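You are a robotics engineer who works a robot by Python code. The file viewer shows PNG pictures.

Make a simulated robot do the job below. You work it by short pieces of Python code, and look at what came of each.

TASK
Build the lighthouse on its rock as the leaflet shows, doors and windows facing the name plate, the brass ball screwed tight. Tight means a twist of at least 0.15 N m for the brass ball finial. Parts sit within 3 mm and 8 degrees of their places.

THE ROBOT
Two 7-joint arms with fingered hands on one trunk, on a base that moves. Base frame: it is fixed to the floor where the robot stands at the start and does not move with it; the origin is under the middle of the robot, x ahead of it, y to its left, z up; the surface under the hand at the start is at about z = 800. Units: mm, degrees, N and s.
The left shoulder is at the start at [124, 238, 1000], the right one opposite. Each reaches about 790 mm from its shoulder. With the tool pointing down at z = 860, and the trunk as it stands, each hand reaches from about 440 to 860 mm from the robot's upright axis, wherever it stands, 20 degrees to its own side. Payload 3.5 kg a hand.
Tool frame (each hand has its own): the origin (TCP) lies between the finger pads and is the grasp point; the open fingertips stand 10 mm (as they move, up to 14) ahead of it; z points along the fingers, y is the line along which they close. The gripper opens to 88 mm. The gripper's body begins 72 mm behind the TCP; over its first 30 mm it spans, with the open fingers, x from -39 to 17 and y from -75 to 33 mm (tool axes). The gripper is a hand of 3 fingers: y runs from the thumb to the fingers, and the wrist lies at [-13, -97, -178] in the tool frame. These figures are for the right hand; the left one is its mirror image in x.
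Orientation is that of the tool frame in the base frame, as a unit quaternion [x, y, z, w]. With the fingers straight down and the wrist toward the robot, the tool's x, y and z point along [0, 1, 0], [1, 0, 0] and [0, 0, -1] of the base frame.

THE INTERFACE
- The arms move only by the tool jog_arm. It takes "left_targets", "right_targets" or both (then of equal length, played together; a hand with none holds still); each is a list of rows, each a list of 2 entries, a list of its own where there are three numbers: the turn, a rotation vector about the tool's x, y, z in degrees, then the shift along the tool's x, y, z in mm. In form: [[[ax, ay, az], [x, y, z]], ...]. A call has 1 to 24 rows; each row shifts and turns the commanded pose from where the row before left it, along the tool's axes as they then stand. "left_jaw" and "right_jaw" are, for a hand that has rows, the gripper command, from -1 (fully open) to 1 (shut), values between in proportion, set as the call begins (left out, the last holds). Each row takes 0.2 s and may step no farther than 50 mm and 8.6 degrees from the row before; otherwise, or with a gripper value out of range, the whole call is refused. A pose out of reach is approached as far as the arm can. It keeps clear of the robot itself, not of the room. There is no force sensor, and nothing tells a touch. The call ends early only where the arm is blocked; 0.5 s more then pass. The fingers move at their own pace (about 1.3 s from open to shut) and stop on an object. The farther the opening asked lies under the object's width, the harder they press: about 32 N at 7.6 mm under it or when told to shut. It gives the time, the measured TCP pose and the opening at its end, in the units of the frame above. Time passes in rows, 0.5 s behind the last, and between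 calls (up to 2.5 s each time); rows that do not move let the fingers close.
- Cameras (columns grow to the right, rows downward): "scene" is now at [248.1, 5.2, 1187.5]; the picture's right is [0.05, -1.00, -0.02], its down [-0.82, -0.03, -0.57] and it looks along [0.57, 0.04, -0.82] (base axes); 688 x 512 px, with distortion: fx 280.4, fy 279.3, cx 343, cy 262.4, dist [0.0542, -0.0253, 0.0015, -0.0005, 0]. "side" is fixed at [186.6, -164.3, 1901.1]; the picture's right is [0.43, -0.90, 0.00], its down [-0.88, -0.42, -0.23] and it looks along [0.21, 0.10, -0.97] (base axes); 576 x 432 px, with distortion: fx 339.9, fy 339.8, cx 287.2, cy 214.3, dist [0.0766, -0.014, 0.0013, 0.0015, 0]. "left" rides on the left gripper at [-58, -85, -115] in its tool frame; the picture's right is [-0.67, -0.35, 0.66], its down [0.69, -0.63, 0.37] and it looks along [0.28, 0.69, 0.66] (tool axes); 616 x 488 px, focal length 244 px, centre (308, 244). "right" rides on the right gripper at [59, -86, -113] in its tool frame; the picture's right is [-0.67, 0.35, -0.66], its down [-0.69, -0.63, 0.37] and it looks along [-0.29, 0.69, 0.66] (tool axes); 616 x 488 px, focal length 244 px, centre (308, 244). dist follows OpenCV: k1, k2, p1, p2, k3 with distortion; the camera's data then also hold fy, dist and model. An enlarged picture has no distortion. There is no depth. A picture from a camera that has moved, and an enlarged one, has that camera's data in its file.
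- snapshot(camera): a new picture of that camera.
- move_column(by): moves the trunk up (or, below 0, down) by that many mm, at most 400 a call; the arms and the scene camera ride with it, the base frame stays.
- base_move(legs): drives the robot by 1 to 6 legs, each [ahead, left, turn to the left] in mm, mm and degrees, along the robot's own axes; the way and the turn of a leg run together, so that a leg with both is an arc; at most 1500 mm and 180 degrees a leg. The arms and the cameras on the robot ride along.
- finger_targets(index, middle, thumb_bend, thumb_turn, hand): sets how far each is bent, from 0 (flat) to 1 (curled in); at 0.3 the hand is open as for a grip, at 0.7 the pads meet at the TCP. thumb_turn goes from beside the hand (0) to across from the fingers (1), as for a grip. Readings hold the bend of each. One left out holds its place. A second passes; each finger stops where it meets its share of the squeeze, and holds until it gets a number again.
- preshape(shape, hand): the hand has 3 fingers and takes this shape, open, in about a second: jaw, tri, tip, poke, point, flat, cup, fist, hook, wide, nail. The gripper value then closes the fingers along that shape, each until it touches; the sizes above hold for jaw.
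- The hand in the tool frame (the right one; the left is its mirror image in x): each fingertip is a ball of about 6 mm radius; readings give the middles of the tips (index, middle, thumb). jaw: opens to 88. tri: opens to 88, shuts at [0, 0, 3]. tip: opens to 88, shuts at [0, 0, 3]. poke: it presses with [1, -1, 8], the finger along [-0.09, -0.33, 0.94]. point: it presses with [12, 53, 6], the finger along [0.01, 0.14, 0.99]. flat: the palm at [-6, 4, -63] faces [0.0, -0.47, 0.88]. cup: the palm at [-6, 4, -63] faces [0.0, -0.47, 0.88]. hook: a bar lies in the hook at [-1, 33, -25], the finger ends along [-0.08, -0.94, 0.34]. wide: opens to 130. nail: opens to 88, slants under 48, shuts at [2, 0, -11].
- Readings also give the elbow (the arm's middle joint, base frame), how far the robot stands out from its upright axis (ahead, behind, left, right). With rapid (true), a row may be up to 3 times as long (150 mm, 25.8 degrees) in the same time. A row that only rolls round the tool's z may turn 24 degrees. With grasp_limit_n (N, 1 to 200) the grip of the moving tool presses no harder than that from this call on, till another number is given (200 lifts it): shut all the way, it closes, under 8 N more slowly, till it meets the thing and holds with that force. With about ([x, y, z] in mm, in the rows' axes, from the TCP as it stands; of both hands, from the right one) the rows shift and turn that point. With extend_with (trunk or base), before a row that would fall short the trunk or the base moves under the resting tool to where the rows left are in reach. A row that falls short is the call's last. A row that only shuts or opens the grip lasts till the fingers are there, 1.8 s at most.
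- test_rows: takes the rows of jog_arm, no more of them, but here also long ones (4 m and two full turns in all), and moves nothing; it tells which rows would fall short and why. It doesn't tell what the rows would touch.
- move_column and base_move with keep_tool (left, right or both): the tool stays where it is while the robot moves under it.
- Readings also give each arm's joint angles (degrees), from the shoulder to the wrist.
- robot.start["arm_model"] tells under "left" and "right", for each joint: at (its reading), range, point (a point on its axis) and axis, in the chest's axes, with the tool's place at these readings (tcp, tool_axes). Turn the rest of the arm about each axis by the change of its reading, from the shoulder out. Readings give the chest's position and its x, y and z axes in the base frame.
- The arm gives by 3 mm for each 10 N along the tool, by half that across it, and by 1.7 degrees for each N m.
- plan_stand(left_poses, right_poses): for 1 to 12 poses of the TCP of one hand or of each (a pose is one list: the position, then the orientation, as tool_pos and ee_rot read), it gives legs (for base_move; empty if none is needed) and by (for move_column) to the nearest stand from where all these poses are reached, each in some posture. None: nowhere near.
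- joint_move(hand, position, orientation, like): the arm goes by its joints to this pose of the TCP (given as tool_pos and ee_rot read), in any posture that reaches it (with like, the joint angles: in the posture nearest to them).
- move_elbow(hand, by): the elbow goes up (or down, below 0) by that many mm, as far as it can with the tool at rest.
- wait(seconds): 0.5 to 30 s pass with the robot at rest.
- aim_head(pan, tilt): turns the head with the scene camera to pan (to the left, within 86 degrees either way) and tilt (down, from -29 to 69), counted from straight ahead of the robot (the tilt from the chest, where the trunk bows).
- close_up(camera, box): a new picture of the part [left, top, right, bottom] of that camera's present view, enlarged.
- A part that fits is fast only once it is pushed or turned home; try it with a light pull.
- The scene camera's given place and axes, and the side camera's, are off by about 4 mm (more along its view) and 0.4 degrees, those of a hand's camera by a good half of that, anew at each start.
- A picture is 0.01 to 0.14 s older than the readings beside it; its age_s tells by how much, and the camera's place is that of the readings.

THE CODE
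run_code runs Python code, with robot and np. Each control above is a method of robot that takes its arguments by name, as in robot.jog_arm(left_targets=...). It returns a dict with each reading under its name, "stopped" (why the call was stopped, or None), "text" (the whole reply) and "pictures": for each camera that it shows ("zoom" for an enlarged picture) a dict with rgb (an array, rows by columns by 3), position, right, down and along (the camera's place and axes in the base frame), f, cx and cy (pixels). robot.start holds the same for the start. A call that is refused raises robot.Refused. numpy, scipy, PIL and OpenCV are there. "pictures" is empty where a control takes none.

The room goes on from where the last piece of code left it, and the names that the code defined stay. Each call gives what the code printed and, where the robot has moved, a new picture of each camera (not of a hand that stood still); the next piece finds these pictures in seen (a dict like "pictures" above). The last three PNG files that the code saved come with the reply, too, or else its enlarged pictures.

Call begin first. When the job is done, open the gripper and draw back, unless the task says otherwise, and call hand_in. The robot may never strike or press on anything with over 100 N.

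Request:
begin()

```text
The code runs in /workdir/runs/start0.
time: 0.0
left_tool_pos: [457.4, 324.4, 1032.5]
left_ee_rot: [0.707, 0.708, 0.0, 0.001]
left_gripper_width: 87.5
left_shape: jaw
left_bend: [0.3, 0.3, 0.3, 0.97]
left_fingertips: [[-4.6, 48.6, 2.5], [8.9, 50.6, 2.9], [0.3, -50.0, 1.3]]
left_joint angles: [55.7, 126.9, -10.6, 123.3, 131.1, -76.6, 62.3]
left_elbow: [114.9, 485.9, 1174.7]
right_tool_pos: [559.8, -129.8, 1069.0]
right_ee_rot: [0.707, 0.707, 0.0, -0.001]
right_gripper_width: 87.6
right_shape: jaw
right_bend: [0.3, 0.3, 0.3, 0.97]
right_fingertips: [[4.6, 48.7, 1.2], [-9.7, 49.8, 3.0], [0.0, -50.5, 0.4]]
right_joint angles: [132.9, 68.0, -75.0, 103.7, -126.1, 107.2, -148.3]
right_elbow: [341.4, -387.7, 1168.6]
trunk travel left (down, up): [-100.0, 355.0]
robot x, y, heading: [0.4, -0.4, 0.0]
stands out: [623.0, 241.0, 566.0, 453.0]
chest position: [73.0, 1.0, 1008.4]
chest axes: [[0.9449, -0.0002, -0.3273], [0.0, 1.0, -0.0006], [0.3273, 0.0006, 0.9449]]
head pan, tilt: [2.9, 36.2]
at 0 s; pictures: scene, right, left, side
```

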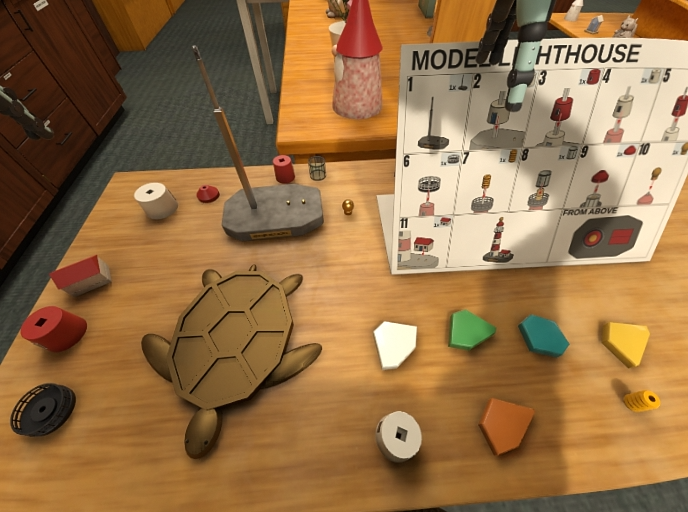

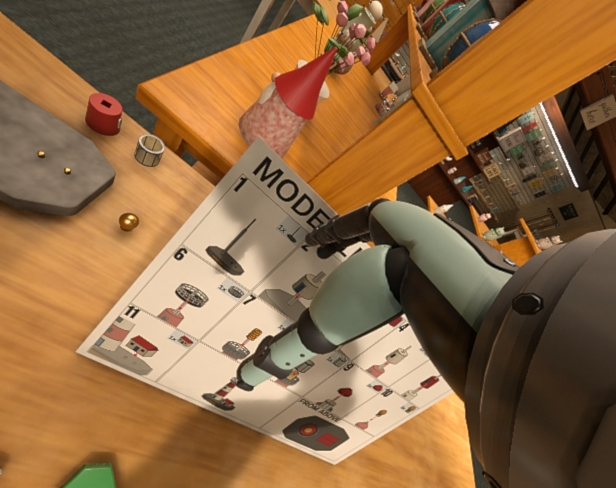

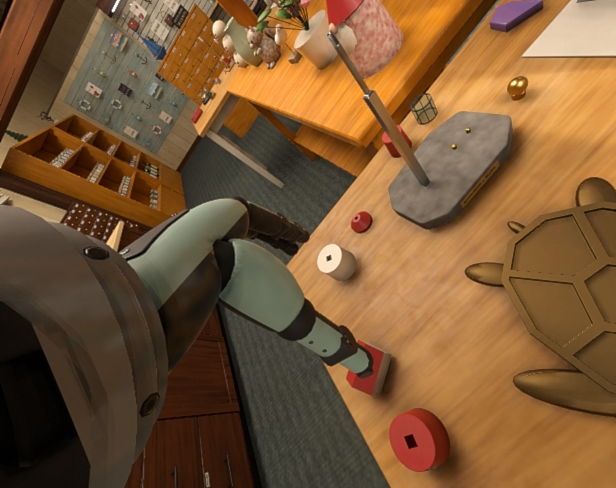

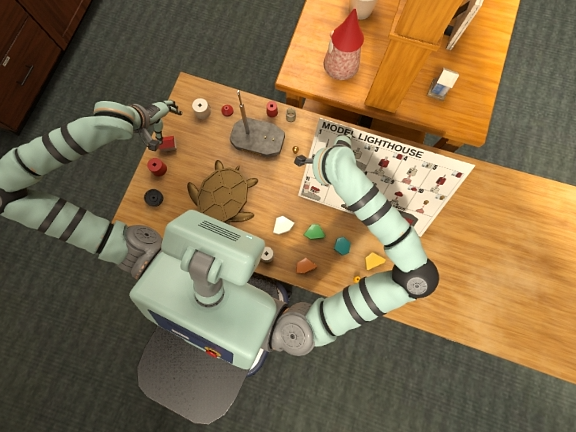

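```python
import numpy as np, json
from PIL import Image
print(robot.start.keys())
print(robot.start['arm_model'])
for k,v in robot.start['pictures'].items():
    print(k,{a:(b if a!='rgb' else b.shape) for a,b in v.items()})
r=robot.close_up(camera='scene',box=[390,30,688,280])
print(r['text'])
print({a:(b if a!='rgb' else b.shape) for a,b in r['pictures']['zoom'].items()})
```

```text
dict_keys(['stopped', 'text', 'time', 'left_tool_pos', 'left_ee_rot', 'left_gripper_width', 'left_shape', 'left_bend', 'left_fingertips', 'left_joint angles', 'left_elbow', 'right_tool_pos', 'right_ee_rot', 'right_gripper_width', 'right_shape', 'right_bend', 'right_fingertips', 'right_joint angles', 'right_elbow', 'trunk travel left (down, up)', 'robot x, y, heading', 'stands out', 'chest position', 'chest axes', 'head pan, tilt', 'pictures', 'arm_model'])
{'left': {'at': [55.74, 126.94, -10.56, 123.29, 131.13, -76.56, 62.28], 'range': [[-66.0, 170.0], [-23.0, 147.0], [-147.0, 147.0], [2.0, 144.0], [-164.0, 164.0], [-164.0, 164.0], [-172.0, 172.0]], 'point': [[35.7, 172.4, 0.3], [52.1, 237.2, 8.8], [26.7, 313.3, 50.3], [-12.5, 486.5, 167.4], [58.8, 450.5, 220.4], [201.5, 335.8, 285.9], [247.3, 335.9, 255.5]], 'axis': [[0.0014, -0.9552, -0.2961], [0.56, -0.2446, 0.7916], [0.2812, -0.8426, -0.4593], [0.6635, 0.5165, -0.5413], [-0.7339, 0.59, -0.3366], [-0.8399, -0.4039, -0.3626], [-0.8333, -0.0018, 0.5528]], 'slides': [False, False, False, False, False, False, False], 'tcp': [352.1, 323.5, 150.4], 'tool_axes': [[-0.0016, 1.0, 0.0009], [0.943, 0.0012, 0.3328], [0.3328, 0.0014, -0.943]]}, 'right': {'at': [132.94, 67.99, -74.97, 103.69, -126.07, 107.23, -148.27], 'range': [[-66.0, 170.0], [-23.0, 147.0], [-147.0, 147.0], [2.0, 144.0], [-164.0, 164.0], [-164.0, 164.0], [-172.0, 172.0]], 'point':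 [[35.8, -173.6, 0.1], [50.3, -231.2, 32.1], [91.9, -286.6, 90.1], [199.5, -393.1, 239.6], [237.8, -321.4, 290.6], [286.4, -144.0, 353.6], [332.1, -144.0, 323.0]], 'axis': [[-0.001, -0.9555, 0.2949], [0.6841, -0.2158, -0.6968], [0.4603, -0.6134, 0.6418], [-0.8074, 0.0114, 0.5899], [0.2497, 0.9124, 0.3242], [0.1624, 0.7369, -0.6562], [0.8314, 0.0007, -0.5557]], 'slides': [False, False, False, False, False, False, False], 'tcp': [436.4, -131.2, 217.6], 'tool_axes': [[-0.0005, 1.0, 0.0004], [0.9442, 0.0004, 0.3295], [0.3295, 0.0006, -0.9442]]}}
scene {'position': array([ 248.1,    5.2, 1187.5]), 'right': array([ 0.0475, -0.9987, -0.0158]), 'down': array([-0.8218, -0.0301, -0.569 ]), 'along': array([ 0.5678,  0.04  , -0.8222]), 'f': 280.4, 'cx': 343.0, 'cy': 262.4, 'fy': 279.3, 'dist': array([ 0.0542, -0.0253,  0.0015, -0.0005,  0.    ]), 'model': 'radial', 'age_s': 0.043, 'rgb': (512, 688, 3)}
right {'position': array([ 471.4,  -71.1, 1181.5]), 'right': array([ 0.3508, -0.669 ,  0.6553]), 'down': array([-0.6297, -0.6865, -0.3637]), 'along': array([ 0.6931, -0.2851, -0.662 ]), 'f': 244.4, 'cx': 308.0, 'cy': 244.0, 'age_s': 0.041, 'rgb': (488, 616, 3)}
left {'position': array([ 372. ,  267. , 1147.2]), 'right': array([-0.3464, -0.67  , -0.6565]), 'down': array([-0.6296,  0.6849, -0.3668]), 'along': array([ 0.6955,  0.2863, -0.6591]), 'f': 244.4, 'cx': 308.0, 'cy': 244.0, 'age_s': 0.028, 'rgb': (488, 616, 3)}
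side {'position': array([ 186.6, -164.3, 1901.1]), 'right': array([ 0.4335, -0.9011,  0.    ]), 'down': array([-0.8766, -0.4217, -0.2319]), 'along': array([ 0.209 ,  0.1006, -0.9727]), 'f': 339.9, 'cx': 287.2, 'cy': 214.3, 'fy': 339.8, 'dist': array([ 0.0766, -0.014 ,  0.0013,  0.0015,  0.    ]), 'model': 'radial', 'age_s': 0.067, 'rgb': (432, 576, 3)}
2.00 times; it has an f, cx and cy of its own
{'position': array([ 248.1,    5.2, 1187.5]), 'right': array([ 0.0475, -0.9987, -0.0158]), 'down': array([-0.8218, -0.0301, -0.569 ]), 'along': array([ 0.5678,  0.04  , -0.8222]), 'f': 561.7, 'cx': -51.8, 'cy': 474.3, 'age_s': 0.043, 'rgb': (510, 688, 3)}
at 0 s; pictures: 002_zoom.png
```

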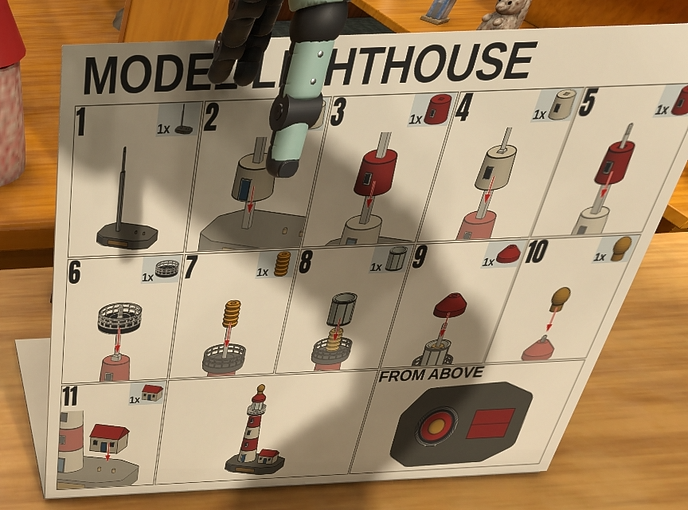

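```python
import cv2
from scipy.spatial.transform import Rotation as Rot
np.set_printoptions(precision=2,suppress=True,linewidth=160)
def ray(c,u,v):
    f=c['f'];fy=c.get('fy',f)
    if 'dist' in c:
        K=np.array([[f,0,c['cx']],[0,fy,c['cy']],[0,0,1]])
        x,y=cv2.undistortPoints(np.array([[[u,v]]],float),K,np.array(c['dist']))[0,0]
    else: x=(u-c['cx'])/f;y=(v-c['cy'])/fy
    d=np.array(c['along'])+x*np.array(c['right'])+y*np.array(c['down'])
    return np.array(c['position']),d/np.linalg.norm(d)
def onz(c,u,v,z):
    p,d=ray(c,u,v);return p+d*(z-p[2])/d[2]
def proj(c,P):
    P=np.atleast_2d(np.array(P,float))-c['position']
    X=P@c['right'];Y=P@c['down'];Z=P@c['along']
    x=X/Z;y=Y/Z
    if 'dist' in c:
        k1,k2,p1,p2,k3=c['dist'];r2=x*x+y*y;s=1+k1*r2+k2*r2*r2+k3*r2**3
        x,y=x*s+2*p1*x*y+p2*(r2+2*x*x),y*s+p1*(r2+2*y*y)+2*p2*x*y
    return np.stack([c['f']*x+c['cx'],c.get('fy',c['f'])*y+c['cy']],1).squeeze()
def tri(rays):
    A=np.zeros((3,3));b=np.zeros(3)
    for p,d in rays:
        M=np.eye(3)-np.outer(d,d);A+=M;b+=M@p
    X=np.linalg.solve(A,b)
    return X,[float(np.linalg.norm(np.cross(X-p,d))) for p,d in rays]
def zoom(cam,box,name=None):
    r=robot.close_up(camera=cam,box=[int(b) for b in box]);z=r['pictures']['zoom']
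    if name: Image.fromarray(z['rgb']).save(name)
    return z
def zat(cam,u,v,w=100,name=None):
    W,H={'scene':(688,512),'side':(576,432),'left':(616,488),'right':(616,488)}[cam]
    h=w*H/W
    l=min(max(u-w/2,0),W-w);t=min(max(v-h/2,0),H-h)
    return zoom(cam,[l,t,l+w,t+h],name)
def mosaic(zs,name,cols=2):
    ims=[z['rgb'] if isinstance(z,dict) else z for z in zs]
    h=max(i.shape[0] for i in ims);w=max(i.shape[1] for i in ims)
    rows=(len(ims)+cols-1)//cols
    M=np.zeros((rows*h,cols*w,3),np.uint8)
    for k,i in enumerate(ims):
        M[(k//cols)*h:(k//cols)*h+i.shape[0],(k%cols)*w:(k%cols)*w+i.shape[1]]=i
    Image.fromarray(M).save(name)
zs=[zat('scene',*a) for a in [(470,110,130),(600,110,130),(470,185,130),(600,185,130),(460,240,130),(590,240,130)]]
mosaic(zs,'a.png')
zs=[zat('scene',*a) for a in [(180,200,115),(300,190,115),(70,300,115),(50,410,115),(400,435,115),(640,400,115)]]
mosaic(zs,'b.png')
zs=[zat('scene',*a) for a in [(270,210,130),(210,100,160)]]
mosaic(zs,'c.png')
```

```text
at 0 s; pictures: a.png, b.png, c.png
```

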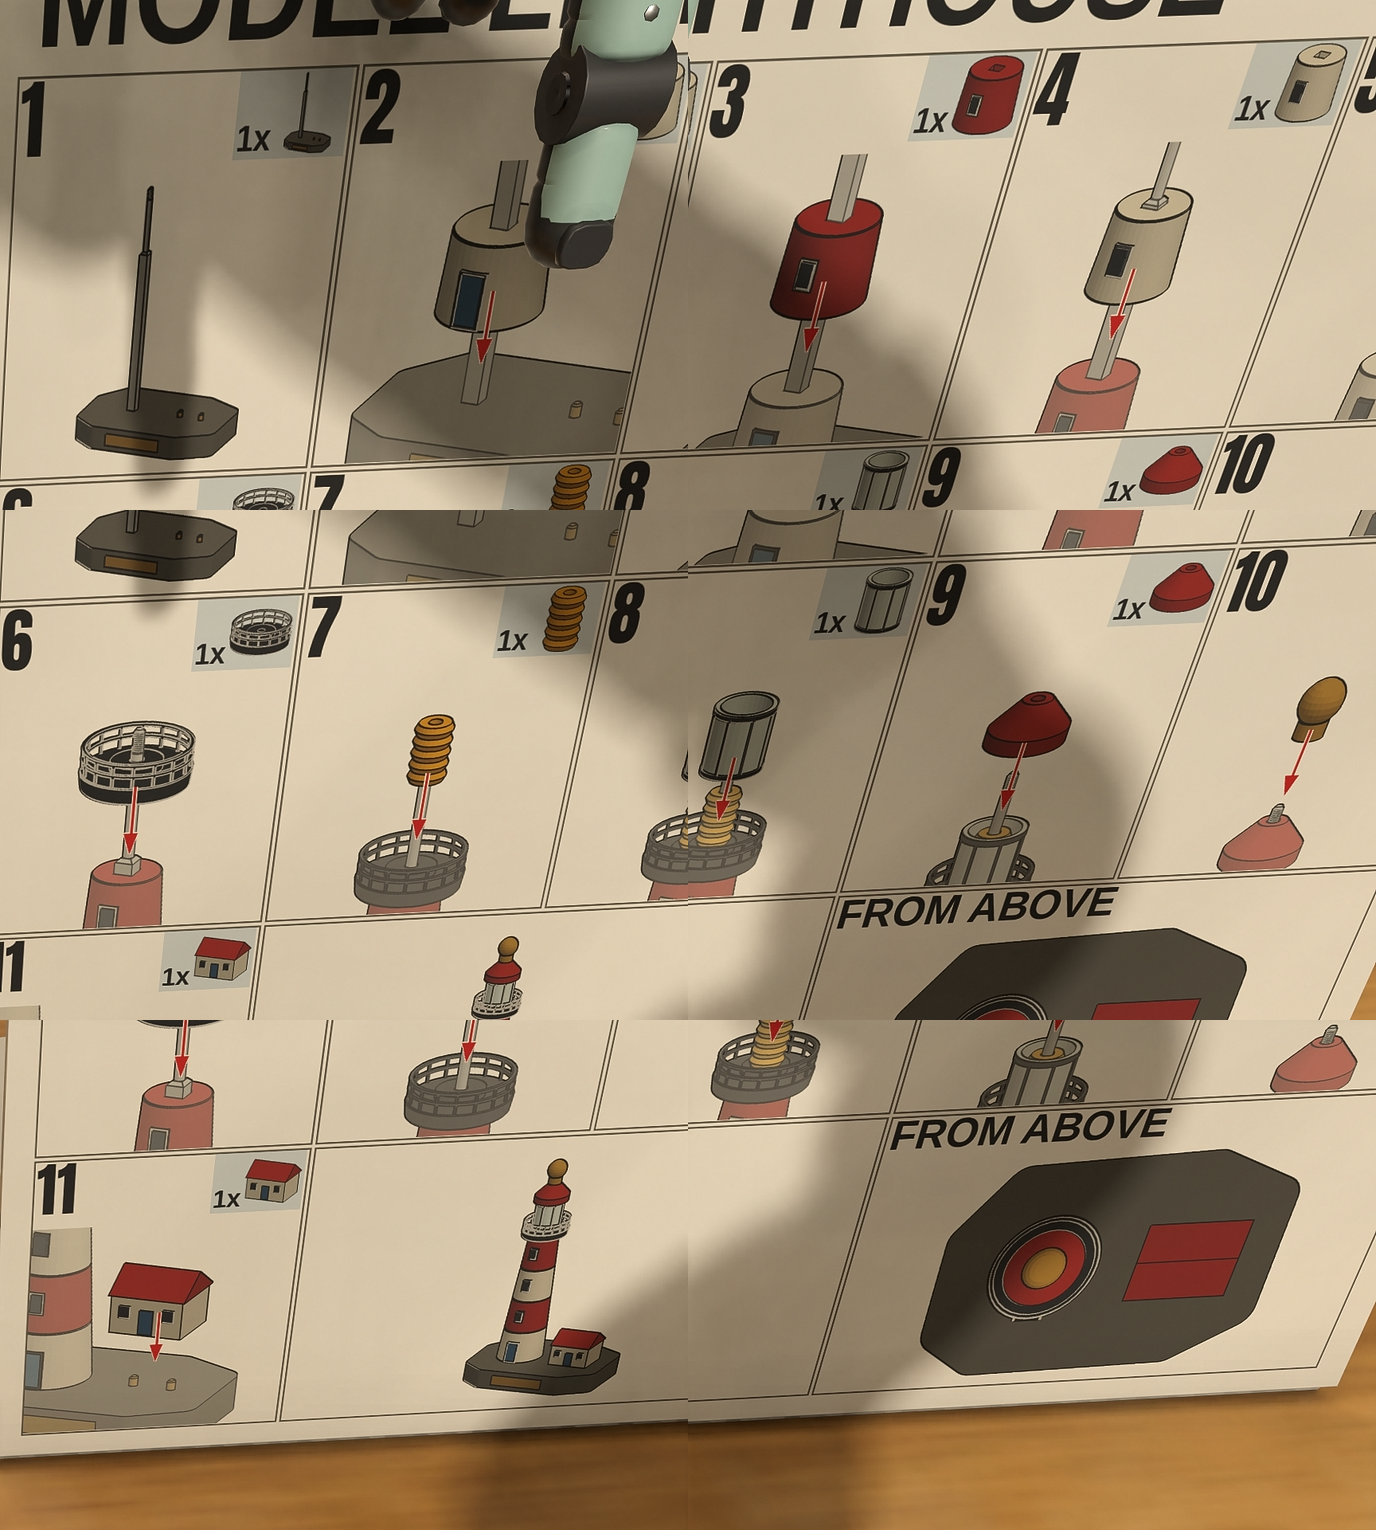

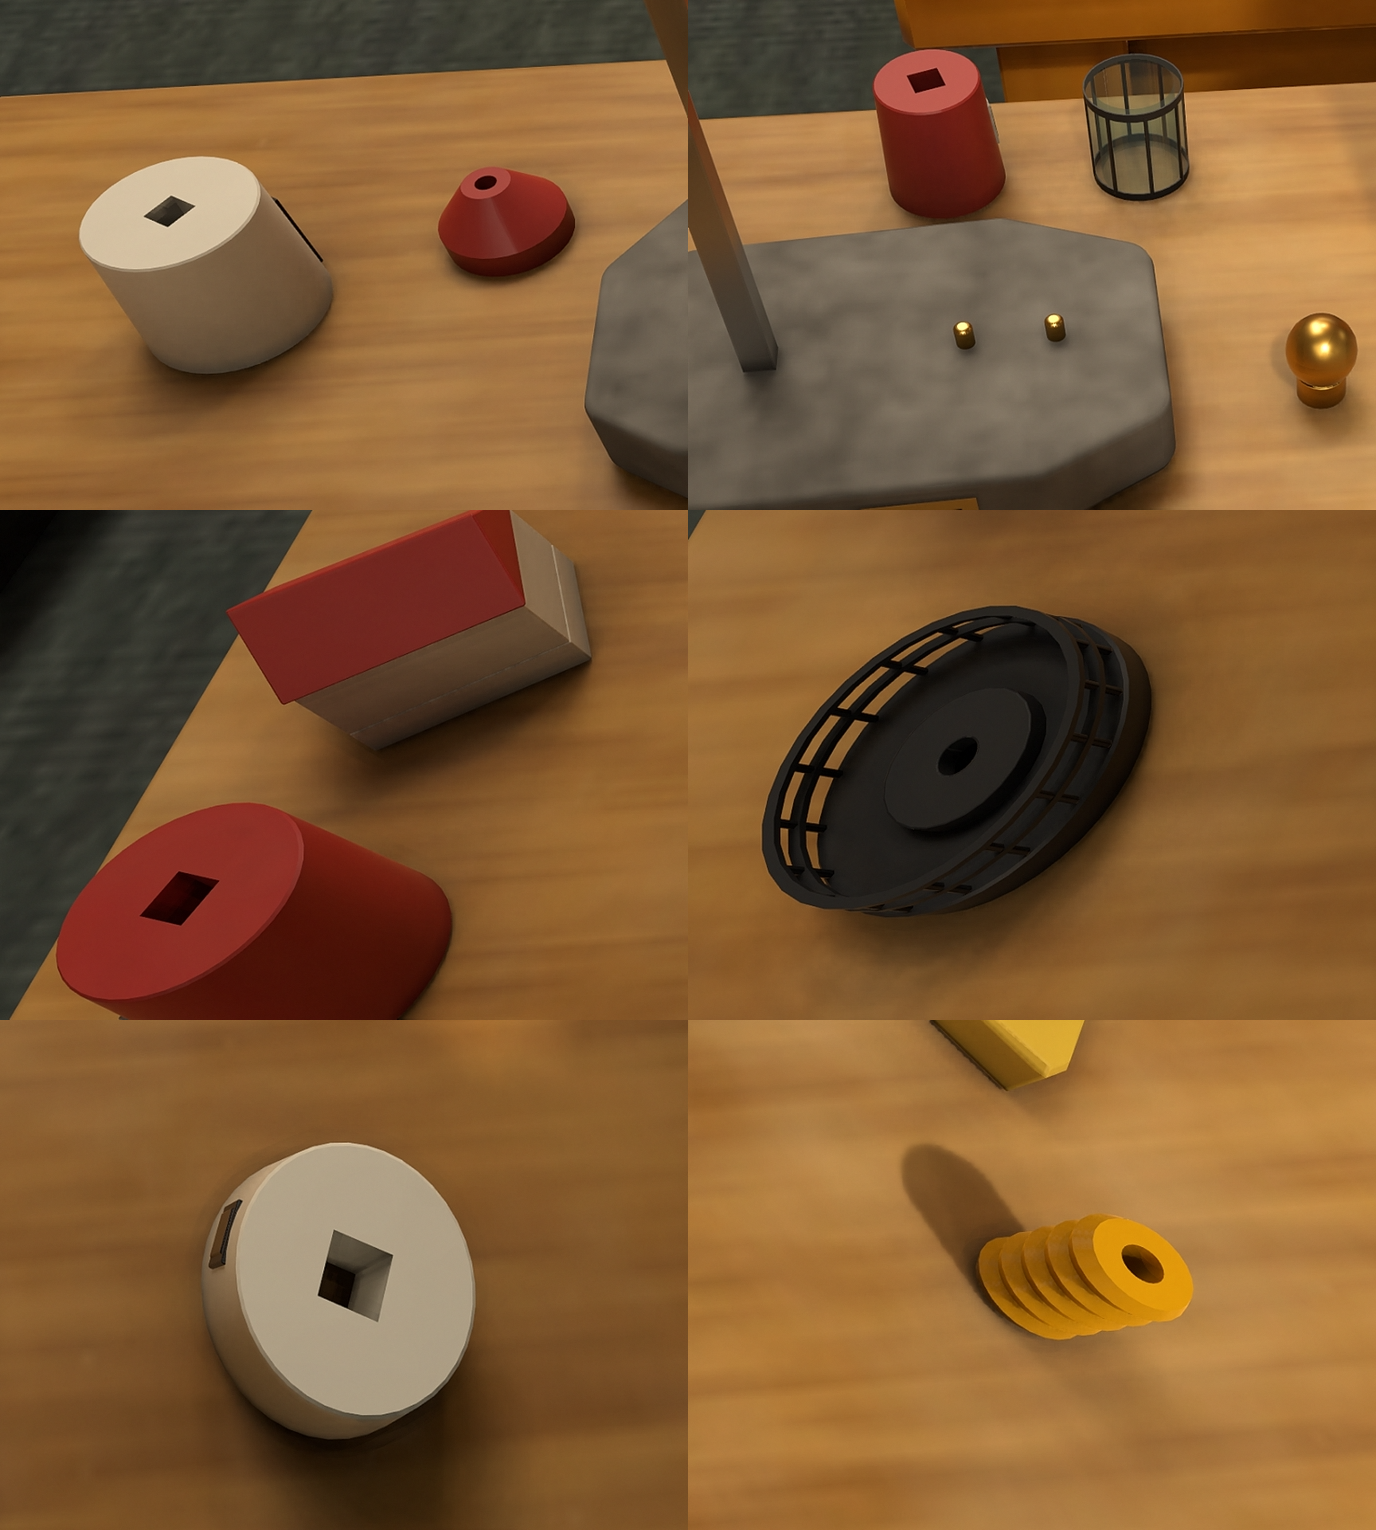

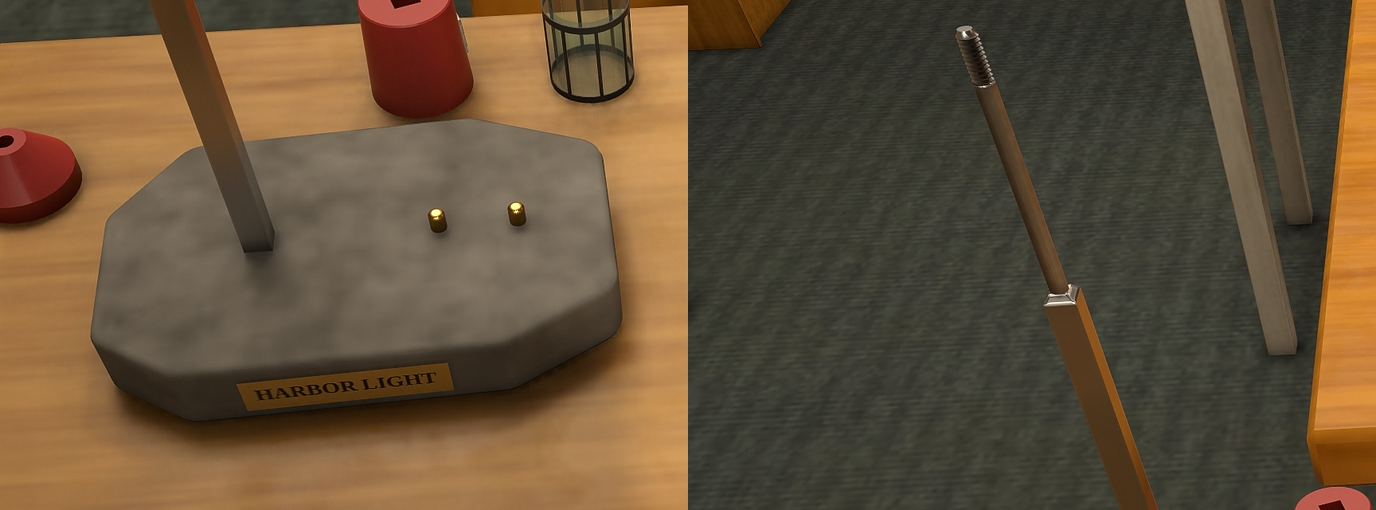

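```python
S=robot.start['pictures']
for n,(u,v) in dict(d1=(157,208),d2=(58,332),d3=(398,438),d4=(285,176),gal=(46,410),lens=(635,402),glass=(317,173),roof=(208,195),ball=(348,212),house=(85,282),mast=(253,205)).items():
    print(n,onz(S['scene'],u,v,800))
z1=zoom('side',[140,70,330,215]);z2=zoom('side',[120,130,310,275]);
z3=zoom('left',[320,0,560,230]);z4=zoom('left',[290,230,490,480]);
z5=zoom('right',[0,60,220,240])
mosaic([z1,z2],'a.png');mosaic([z3,z4,z5],'b.png')
```

```text
d1 [630.97 388.51 800.  ]
d2 [380.99 423.01 800.  ]
d3 [271.44 -51.1  800.  ]
d4 [736.07 158.35 800.  ]
gal [283.06 376.5  800.  ]
lens [ 323.98 -337.99  800.  ]
glass [748.3   91.08 800.  ]
roof [671.23 302.95 800.  ]
ball [633.93  20.07 800.  ]
house [463.41 431.61 800.  ]
mast [646.46 206.67 800.  ]
at 0 s; pictures: a.png, b.png
```

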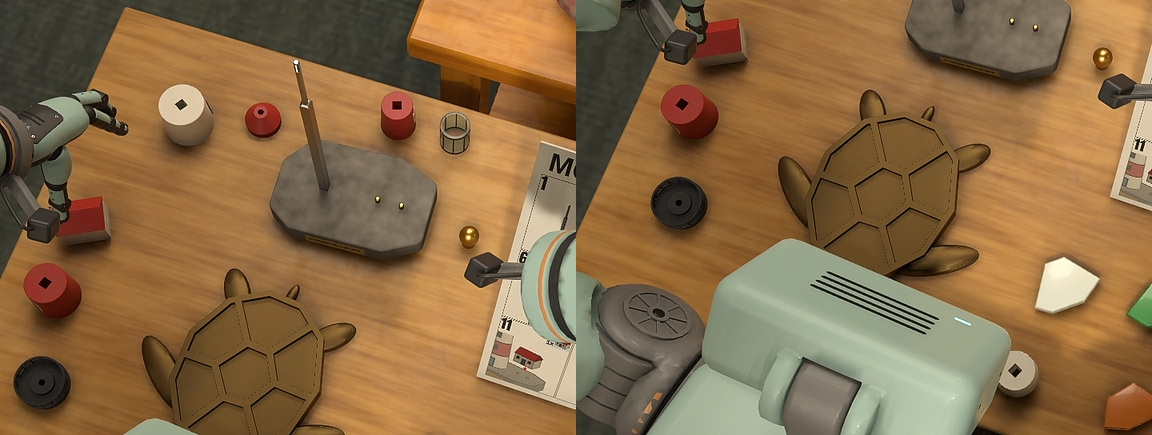

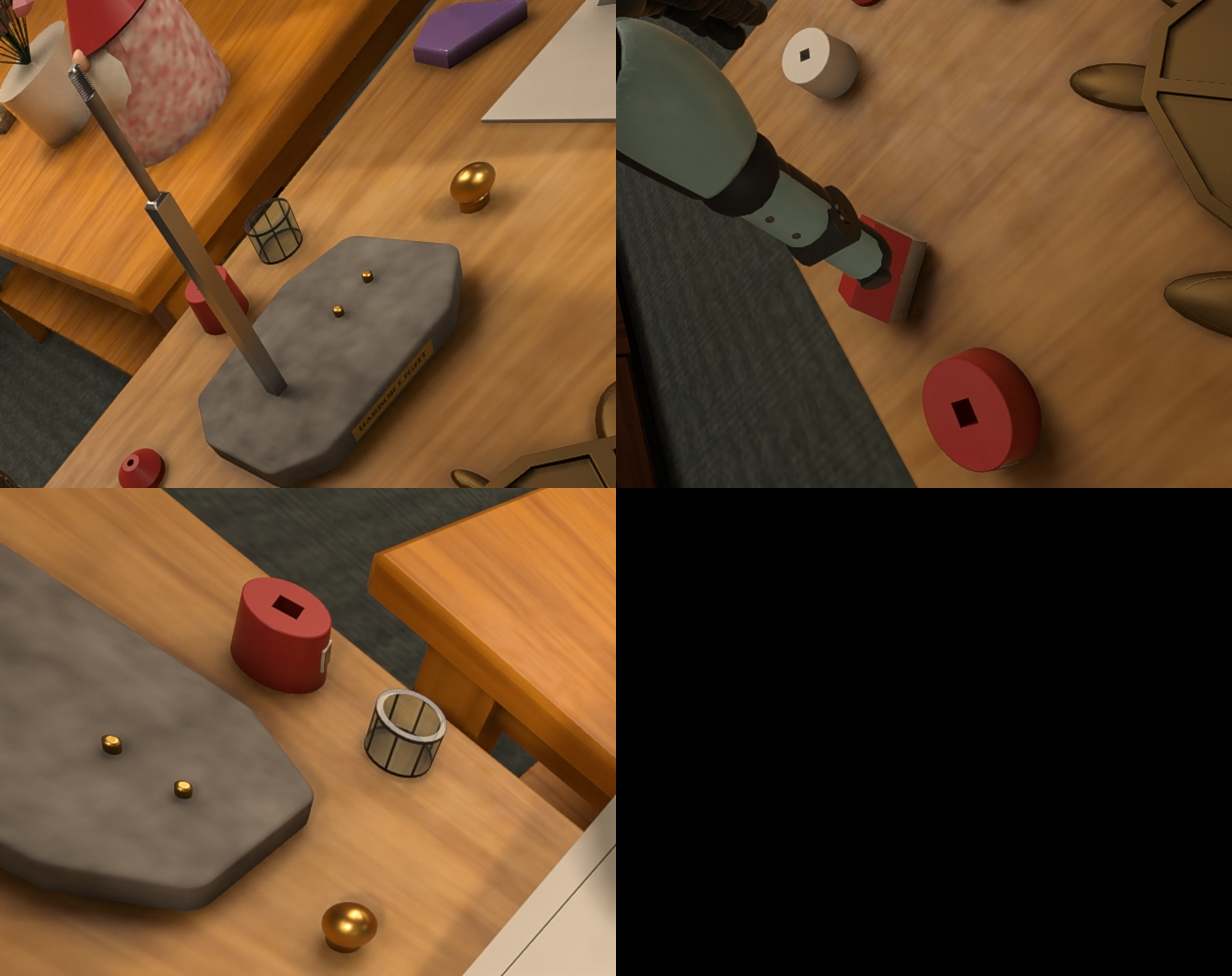

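```python
zs_top=zat('scene',210,100,160);zs_rock=zat('scene',270,210,130);zs_a=zat('scene',180,200,115);zs_b=zat('scene',300,190,115);zs_c=zat('scene',70,300,115)
def T(*a):
    X,e=tri([ray(*x) for x in a]);return X,np.round(e,1)
print('tip',T((zs_top,965-688,30),(z1,297,62),(z3,75,69)))
print('shoulder',T((zs_top,1062-688,294),(z1,306,103),(z3,157,198)))
print('peg1',T((zs_rock,437,214),(z1,377,198),(z3,338,309),(z5,111,740-488)))
print('peg2',T((zs_rock,517,207),(z1,401,205),(z3,367,274),(z5,184,786-488)))
print('ball',T((zs_b,1321-688,349),(z1,469,235),(z3,472,180),(z5,349,924-488)))
print('d4top',T((zs_b,926-688,81),(z1,397,105),(z5,288,607-488)))
print('d1top',T((zs_a,170,211),(z1,181,104),(z4,805-616,55)))
print('d2top',T((zs_c,180,898-510),(z1,45,283),(z4,964-616,412)))
print('roof',T((zs_a,485,182),(z1,260,112),(z3,129,463)))
print('glass',T((zs_b,1133-688,87),(z1,454,125),(z5,411,714-488)))
```

```text
tip (array([ 621.1 ,  191.92, 1064.64]), array([1. , 1.4, 0.6]))
shoulder (array([620.24, 191.87, 997.6 ]), array([1.7, 1.5, 1. ]))
peg1 (array([629.08, 130.44, 828.81]), array([1.6, 2.5, 3.2, 3.3]))
peg2 (array([633.87, 102.76, 828.2 ]), array([1.3, 2.1, 3.5, 3.3]))
ball (array([639.16,  20.68, 815.03]), array([2.2, 1.9, 4.9, 4. ]))
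d4top (array([740.74, 160.8 , 833.91]), array([1.7, 2. , 1.7]))
d1top (array([632.56, 380.34, 840.77]), array([1.6, 3. , 2. ]))
d2top (array([379.63, 409.17, 840.55]), array([0.8, 3.5, 4.2]))
roof (array([672.14, 303.87, 820.93]), array([2.3, 2.4, 2. ]))
glass (array([750.11,  91.83, 826.66]), array([2. , 2.6, 1.2]))
at 0 s; pictures: 024_zoom.png, 025_zoom.png, 026_zoom.png
```

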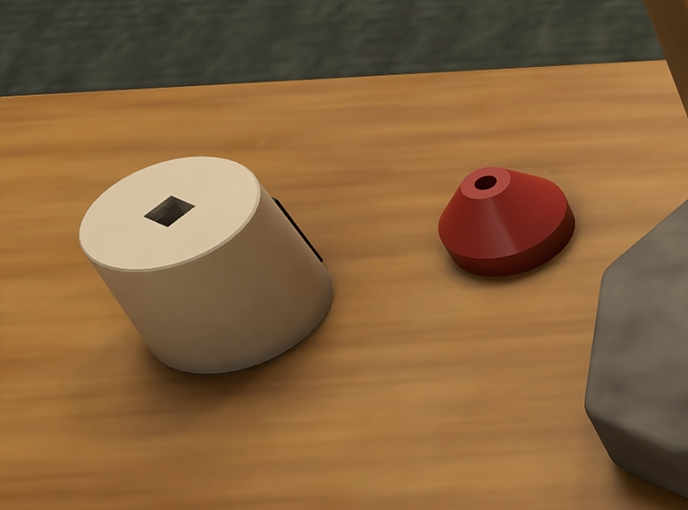

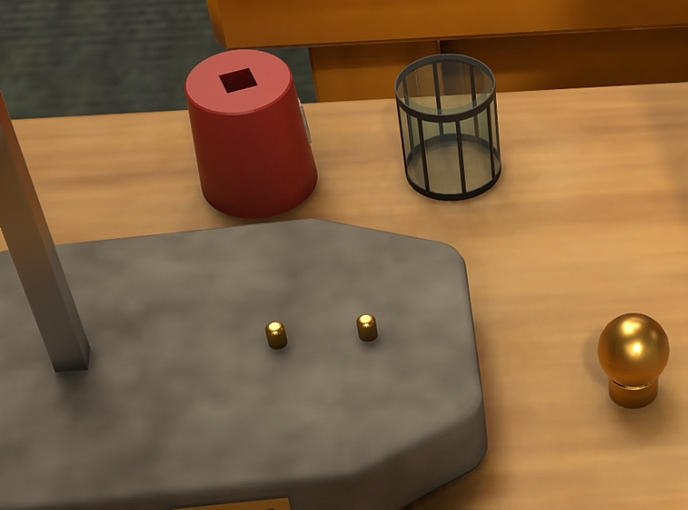

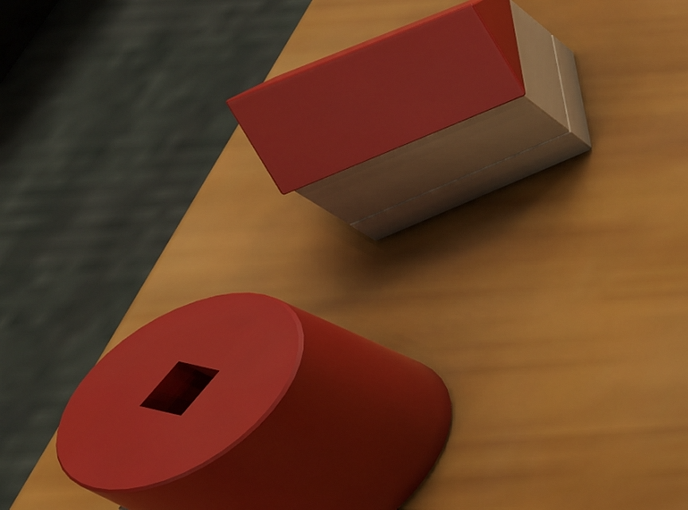

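```python
import time, pickle
ST=dict(robot.start)
def upd(r):
    for k,v in r.items():
        if k not in('pictures',): ST[k]=v
    if r.get('stopped'): print('STOPPED:',r['stopped'])
    return r
def pose(h): return np.array(ST[h+'_tool_pos'],float),Rot.from_quat(ST[h+'_ee_rot']).as_matrix()
def ori(h,psi,th):
    p,t=np.radians([psi,th]);z=np.array([np.cos(t)*np.cos(p),np.cos(t)*np.sin(p),-np.sin(t)])
    y=np.array([-np.sin(p),np.cos(p),0])*(1 if h=='left' else -1)
    return np.stack([np.cross(y,z),y,z],1)
def mkrows(p0,R0,p1,R1,step=45,ang=8):
    rv=Rot.from_matrix(R0.T@R1).as_rotvec(degrees=True)
    n=int(max(1,np.ceil(np.linalg.norm(p1-p0)/step),np.ceil(np.linalg.norm(rv)/ang)))
    rows=[];R=R0.copy();dR=Rot.from_rotvec(rv/n,degrees=True).as_matrix()
    for i in range(n):
        rows.append([(rv/n).tolist(),(R.T@(p1-p0)/n).tolist()]);R=R@dR
    return rows
SIZE={'scene':(688,512),'side':(576,432),'left':(616,488),'right':(616,488)}
CAL=[]
def tiles(cam,n=2):
    W,H=SIZE[cam];out=[]
    for i in range(n):
        for j in range(n):
            out.append(zoom(cam,[W*i/n,H*j/n,W*(i+1)/n,H*(j+1)/n]))
    CAL.append(dict(cam=cam,tiles=out,st=dict(ST)));return out
t0=time.time()
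for c in ['scene','left','right']: tiles(c)
print(time.time()-t0)
print(repr(ST['left_ee_rot']),repr(ST['left_tool_pos']),repr(CAL[1]['tiles'][0]['right']),[(t['f'],t['cx'],t['cy']) for t in CAL[1]['tiles']])
r=upd(robot.move_column(by=150));print(r['text'])
```

```text
17.496137857437134
[0.707, 0.708, 0.0, 0.001] [457.4, 324.4, 1032.5] array([-0.35, -0.67, -0.66]) [(488.9, 616.0, 488.0), (488.9, 616.0, 0.0), (488.9, 0.0, 488.0), (488.9, 0.0, 0.0)]
time: 2.4
left_tool_pos: [459.1, 325.9, 1181.4]
left_ee_rot: [0.707, 0.708, 0.001, 0.001]
left_gripper_width: 87.5
left_shape: jaw
left_bend: [0.3, 0.3, 0.3, 0.97]
left_fingertips: [[-4.6, 48.6, 2.5], [8.9, 50.6, 2.9], [0.3, -50.0, 1.3]]
left_joint angles: [2.7, 136.8, 13.9, 111.3, 130.1, -55.5, 50.0]
left_elbow: [88.9, 440.6, 1388.6]
right_tool_pos: [561.5, -130.2, 1217.6]
right_ee_rot: [0.707, 0.707, 0.0, -0.002]
right_gripper_width: 87.7
right_shape: jaw
right_bend: [0.3, 0.3, 0.3, 0.97]
right_fingertips: [[4.6, 48.7, 1.2], [-9.7, 49.8, 3.0], [0.0, -50.5, 0.4]]
right_joint angles: [121.9, 59.7, -85.4, 90.8, -118.2, 91.4, -148.1]
right_elbow: [287.0, -366.3, 1349.3]
trunk travel left (down, up): [-250.0, 205.0]
robot x, y, heading: [0.4, -0.4, 0.0]
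stands out: [626.0, 230.0, 518.0, 437.0]
chest position: [8.7, -0.4, 1172.3]
chest axes: [[0.9932, -0.0001, -0.1167], [0.0, 1.0, -0.0005], [0.1167, 0.0005, 0.9932]]
head pan, tilt: [2.9, 36.2]
at 2 s; pictures: scene, right, left, side, 036_zoom.png, 037_zoom.png, 038_zoom.png
```

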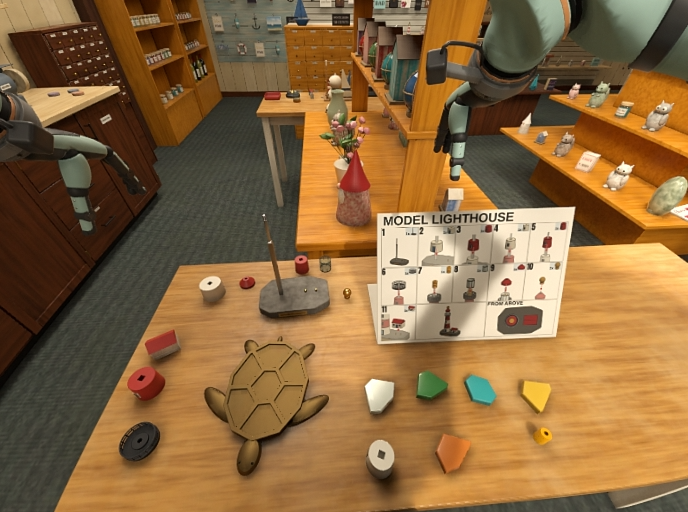

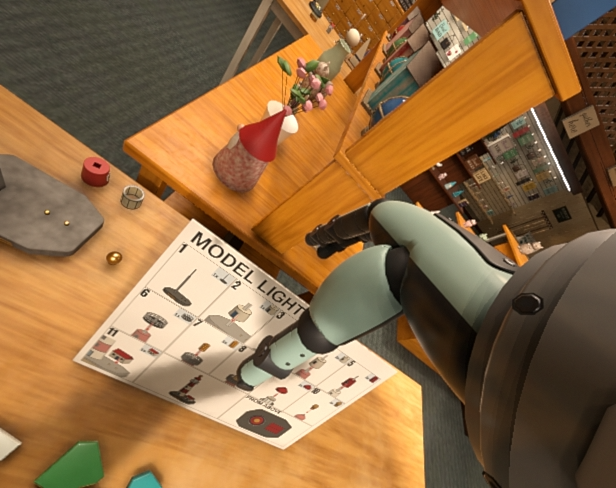

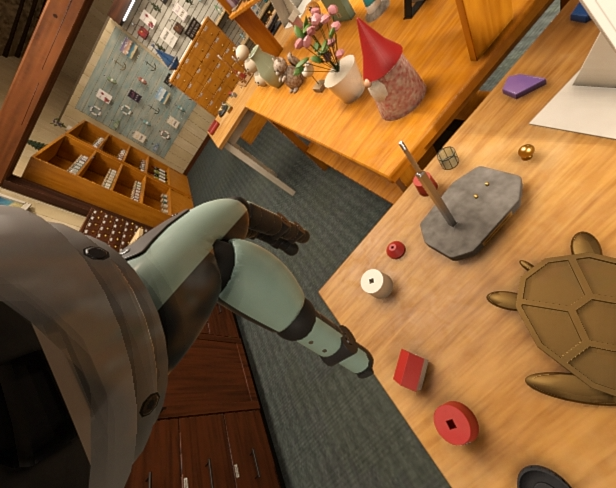

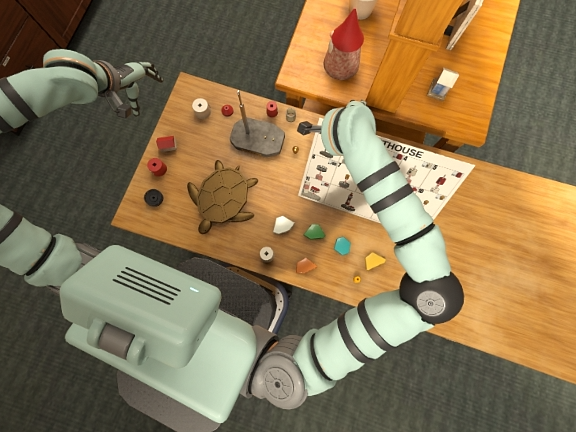

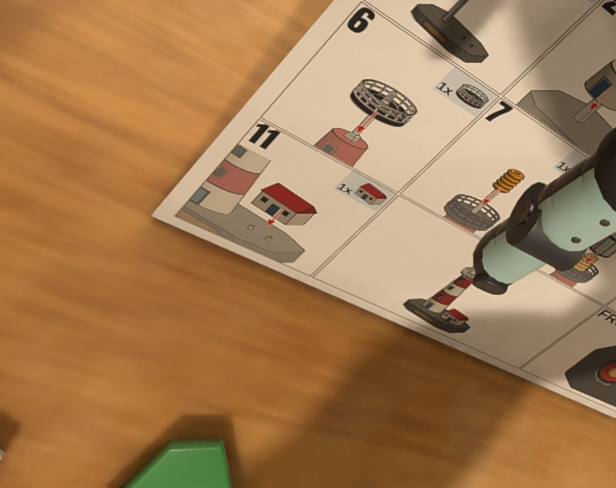

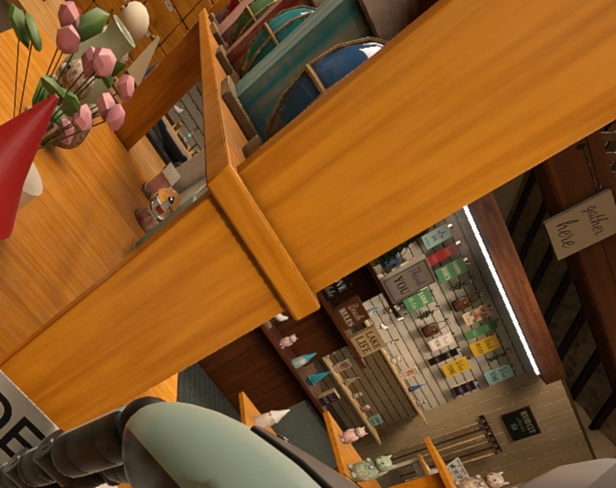

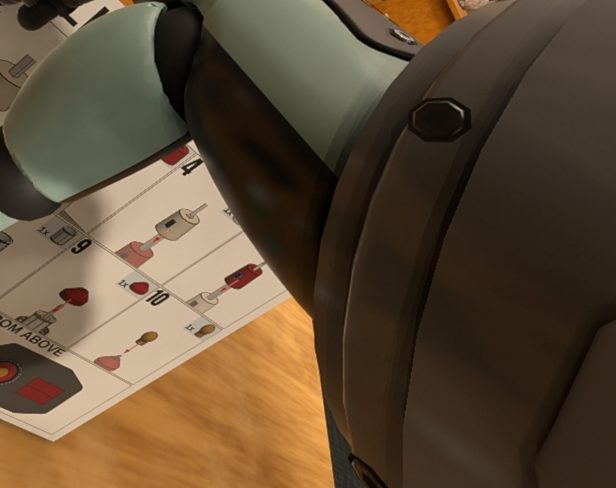

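```python
from scipy.optimize import least_squares
AM=robot.start['arm_model']
def fk(h,q,st=None):
    st=st or ST;m=AM[h];R=np.eye(3);t=np.zeros(3);pts=[]
    for i in range(7):
        a=np.array(m['axis'][i]);p=np.array(m['point'][i])
        pts.append(R@p+t)
        Ri=Rot.from_rotvec(a/np.linalg.norm(a)*np.radians(q[i]-m['at'][i])).as_matrix()
        t=R@(p-Ri@p)+t;R=R@Ri
    C=np.array(st['chest axes']).T;c=np.array(st['chest position'])
    return C@(R@np.array(m['tcp'])+t)+c,C@R@np.array(m['tool_axes']).T,np.array([C@x+c for x in pts])
for h in('left','right'):
    p,R,pts=fk(h,ST[h+'_joint angles']);print(p,pose(h)[0],Rot.from_matrix(R.T@pose(h)[1]).magnitude()*57.3,pts[3],ST[h+'_elbow'])
def ik(h,p,R,q0=None,st=None,w=0.02):
    q0=np.array(q0 if q0 is not None else ST[h+'_joint angles'],float);rg=np.array(AM[h]['range'])
    def f(q):
        a,B,_=fk(h,q,st);return np.r_[a-p,3*Rot.from_matrix(B.T@R).as_rotvec(degrees=True),w*(q-q0)]
    s=least_squares(f,np.clip(q0,rg[:,0]+3.1,rg[:,1]-3.1),bounds=(rg[:,0]+3,rg[:,1]-3))
    return s.x,np.linalg.norm(s.fun[:6])
r=upd(robot.aim_head(pan=15,tilt=48))
tiles('scene');tiles('left');tiles('right')
def tiny(): Image.fromarray(np.zeros((8,8,3),np.uint8)).save('t.png')
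tiny()
for psi in(20,-10,-40,-70,-100,-130):
    for P in([621,192,1100],[621,192,845],[632,380,825]):
        q,e=ik('left',np.array(P),ori('left',psi,35),q0=[60,70,-60,80,100,-40,40]);print(psi,P,q.round(),round(e,1),fk('left',q)[2][3].round())
```

```text
[ 455.14  323.31 1183.8 ] [ 459.1  325.9 1181.4] 0.249546036219512 [  91.19  440.11 1389.83] [88.9, 440.6, 1388.6]
[ 557.7  -131.08 1219.94] [ 561.5 -130.2 1217.6] 0.28007836463392477 [ 286.86 -368.3  1348.88] [287.0, -366.3, 1349.3]
20 [621, 192, 1100] [  63.   -7.   -1.   80.  -12. -137.  169.] 0.0 [ 303.  147. 1019.]
20 [621, 192, 845] [ 73.  19. -86.  58. 161. 126. -32.] 0.0 [ 341.  245. 1060.]
20 [632, 380, 825] [ 61.  41. -76.  64. 161. 104. -28.] 0.0 [ 302.  367. 1048.]
-10 [621, 192, 1100] [  53.    9.  -10.  103.   14. -126.  148.] 0.0 [293. 236. 982.]
-10 [621, 192, 845] [ 69.  38. -89.  84. 158. 102. -28.] 0.0 [ 325.  342. 1071.]
-10 [632, 380, 825] [ 54.  56. -77.  80. 161.  72. -21.] 0.0 [ 257.  440. 1068.]
-40 [621, 192, 1100] [ 58.  54. -34. 111.  52. -92. 151.] 0.0 [ 278.  429. 1091.]
-40 [621, 192, 845] [ 66.  52. -91.  92. 159.  63. -19.] 0.0 [ 296.  408. 1094.]
-40 [632, 380, 825] [ 59.  65. -90.  76. 147.  30.   9.] 0.0 [ 245.  466. 1105.]
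-70 [621, 192, 1100] [ 63.  69. -45. 100.  76. -45. 103.] 0.0 [ 249.  472. 1150.]
-70 [621, 192, 845] [ 35.  42. -33.  80.  59. -27.  70.] 0.0 [213. 407. 977.]
-70 [632, 380, 825] [ 38.  47. -23.  46. 130. -41.   1.] 0.0 [ 223.  428. 1005.]
-100 [621, 192, 1100] [ 67.  61. -44.  73. 135. -59.  37.] 0.0 [ 281.  442. 1145.]
-100 [621, 192, 845] [ 49.  37. -34.  47. 133. -57.   1.] 0.0 [ 275.  373. 1012.]
-100 [632, 380, 825] [ 57.  42. -40.  11. 159. -77. -19.] 36.1 [ 297.  380. 1054.]
-130 [621, 192, 1100] [  88.   35.  -31.   11.  154. -119.   19.] 4.7 [ 359.  304. 1188.]
-130 [621, 192, 845] [ 68.  29. -52.  11. 161. -90. -17.] 36.0 [ 335.  300. 1066.]
-130 [632, 380, 825] [ 62.  43. -50.  11. 160. -91. -25.] 88.4 [ 309.  375. 1072.]
at 4 s; pictures: scene, side, t.png
```

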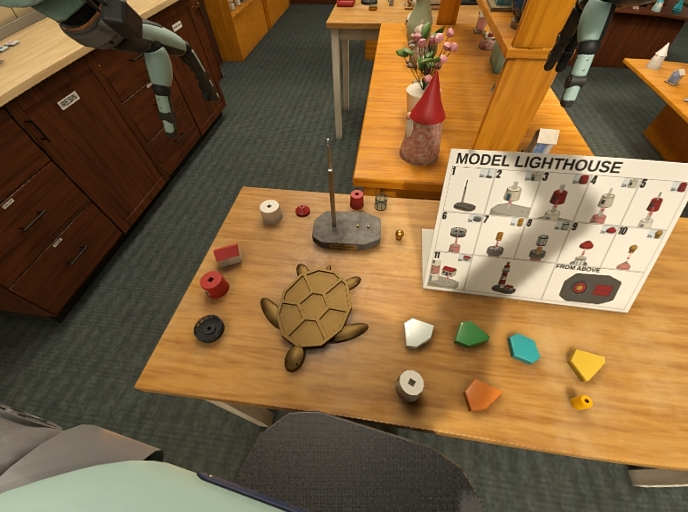

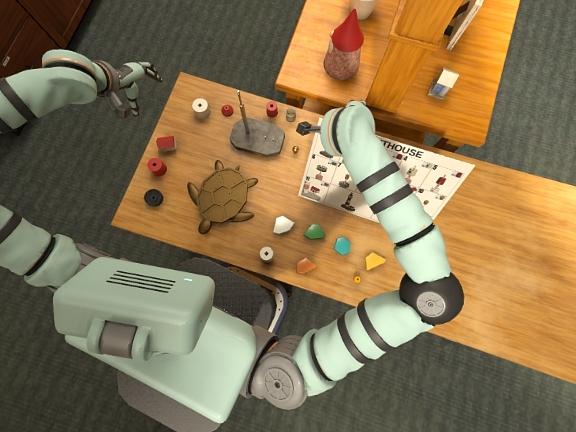

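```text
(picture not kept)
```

```python
def jog(h,rows,**kw):
    r=None
    for i in range(0,len(rows),24):
        r=upd(robot.jog_arm(**{h+'_targets':rows[i:i+24]},**kw))
        if r.get('stopped'): print(r['text'][:400]);break
    return r
def err(h,p,R):
    a,B=pose(h);return a-np.array(p),Rot.from_matrix(B@R.T).as_rotvec(degrees=True)
def move(h,p,R=None,step=45,ang=8,v=True,**kw):
    p0,R0=pose(h);p=np.array(p,float);R=R0 if R is None else R
    r=jog(h,mkrows(p0,R0,p,R,step,ang),**kw)
    if v: e=err(h,p,R);print(h,'at',ST[h+'_tool_pos'],'err',e[0].round(1),e[1].round(1),'q',np.round(ST[h+'_joint angles']),'elb',np.round(ST[h+'_elbow']),'w',ST[h+'_gripper_width'])
    return r
def test(h,*pr):
    p0,R0=pose(h);rows=[]
    for p,R in pr:
        rows+=mkrows(p0,R0,np.array(p,float),R,1e4,170);p0,R0=np.array(p,float),R
    r=robot.test_rows(**{h+'_targets':rows});print(r['text'])
L='left';Rr='right'
P=[([470,330,1150],-80,65),([470,330,1120],-55,40),([450,320,1020],-50,50)]
test(L,*[(p,ori(L,a,b)) for p,a,b in P])
for p,a,b in P:
    r=move(L,p,ori(L,a,b))
    if r.get('stopped'):break
    tiles(L)
print(r['text'])
tiny()
```

```text
every row is in reach
left fingertips at the last pose, as now bent (base frame): [[488.0, 348.0, 1024.0], [483.0, 356.0, 1014.0], [410.0, 288.0, 1022.0]]
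left at [466.6, 330.2, 1152.0] err [-3.4  0.2  2. ] [0.1 0.2 0. ] q [  4. 119.  10. 112. 126. -49.  60.] elb [  86.  501. 1322.] w 87.5
left at [470.7, 329.6, 1120.2] err [ 0.7 -0.4  0.2] [-0.2  0.  -0.2] q [ -0.  88.  20. 128.  81. -58. 115.] elb [  68.  541. 1164.] w 87.5
left at [450.2, 321.1, 1018.1] err [ 0.2  1.1 -1.9] [0.3 0.  0.2] q [  3.  84.   1. 136.  61. -69. 131.] elb [  76.  540. 1140.] w 87.5
time: 8.9
left_tool_pos: [450.2, 321.1, 1018.1]
left_ee_rot: [0.396, 0.853, -0.142, 0.309]
left_gripper_width: 87.5
left_shape: jaw
left_bend: [0.3, 0.3, 0.3, 0.97]
left_fingertips: [[-4.6, 48.6, 2.5], [8.9, 50.6, 2.9], [0.3, -50.0, 1.3]]
left_joint angles: [3.2, 84.5, 0.7, 136.0, 60.8, -68.8, 131.3]
left_elbow: [76.3, 539.6, 1139.9]
right_tool_pos: [560.1, -128.3, 1218.6]
right_ee_rot: [0.707, 0.707, 0.001, -0.001]
right_gripper_width: 87.7
right_shape: jaw
right_bend: [0.3, 0.3, 0.3, 0.97]
right_fingertips: [[4.6, 48.7, 1.2], [-9.7, 49.8, 3.0], [0.0, -50.5, 0.4]]
right_joint angles: [121.6, 59.7, -85.5, 91.1, -118.3, 91.2, -147.8]
right_elbow: [286.2, -367.8, 1351.9]
left joints allow a turn about the tool's z of: [360.0, -40.0]
trunk travel left (down, up): [-250.0, 205.0]
robot x, y, heading: [0.4, -0.4, 0.0]
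stands out: [624.0, 230.0, 610.0, 437.0]
chest position: [5.5, 0.2, 1174.0]
chest axes: [[0.9936, -0.0001, -0.1132], [0.0, 1.0, -0.0009], [0.1132, 0.0009, 0.9936]]
head pan, tilt: [15.0, 47.9]
at 9 s; pictures: scene, left, side, t.png
```

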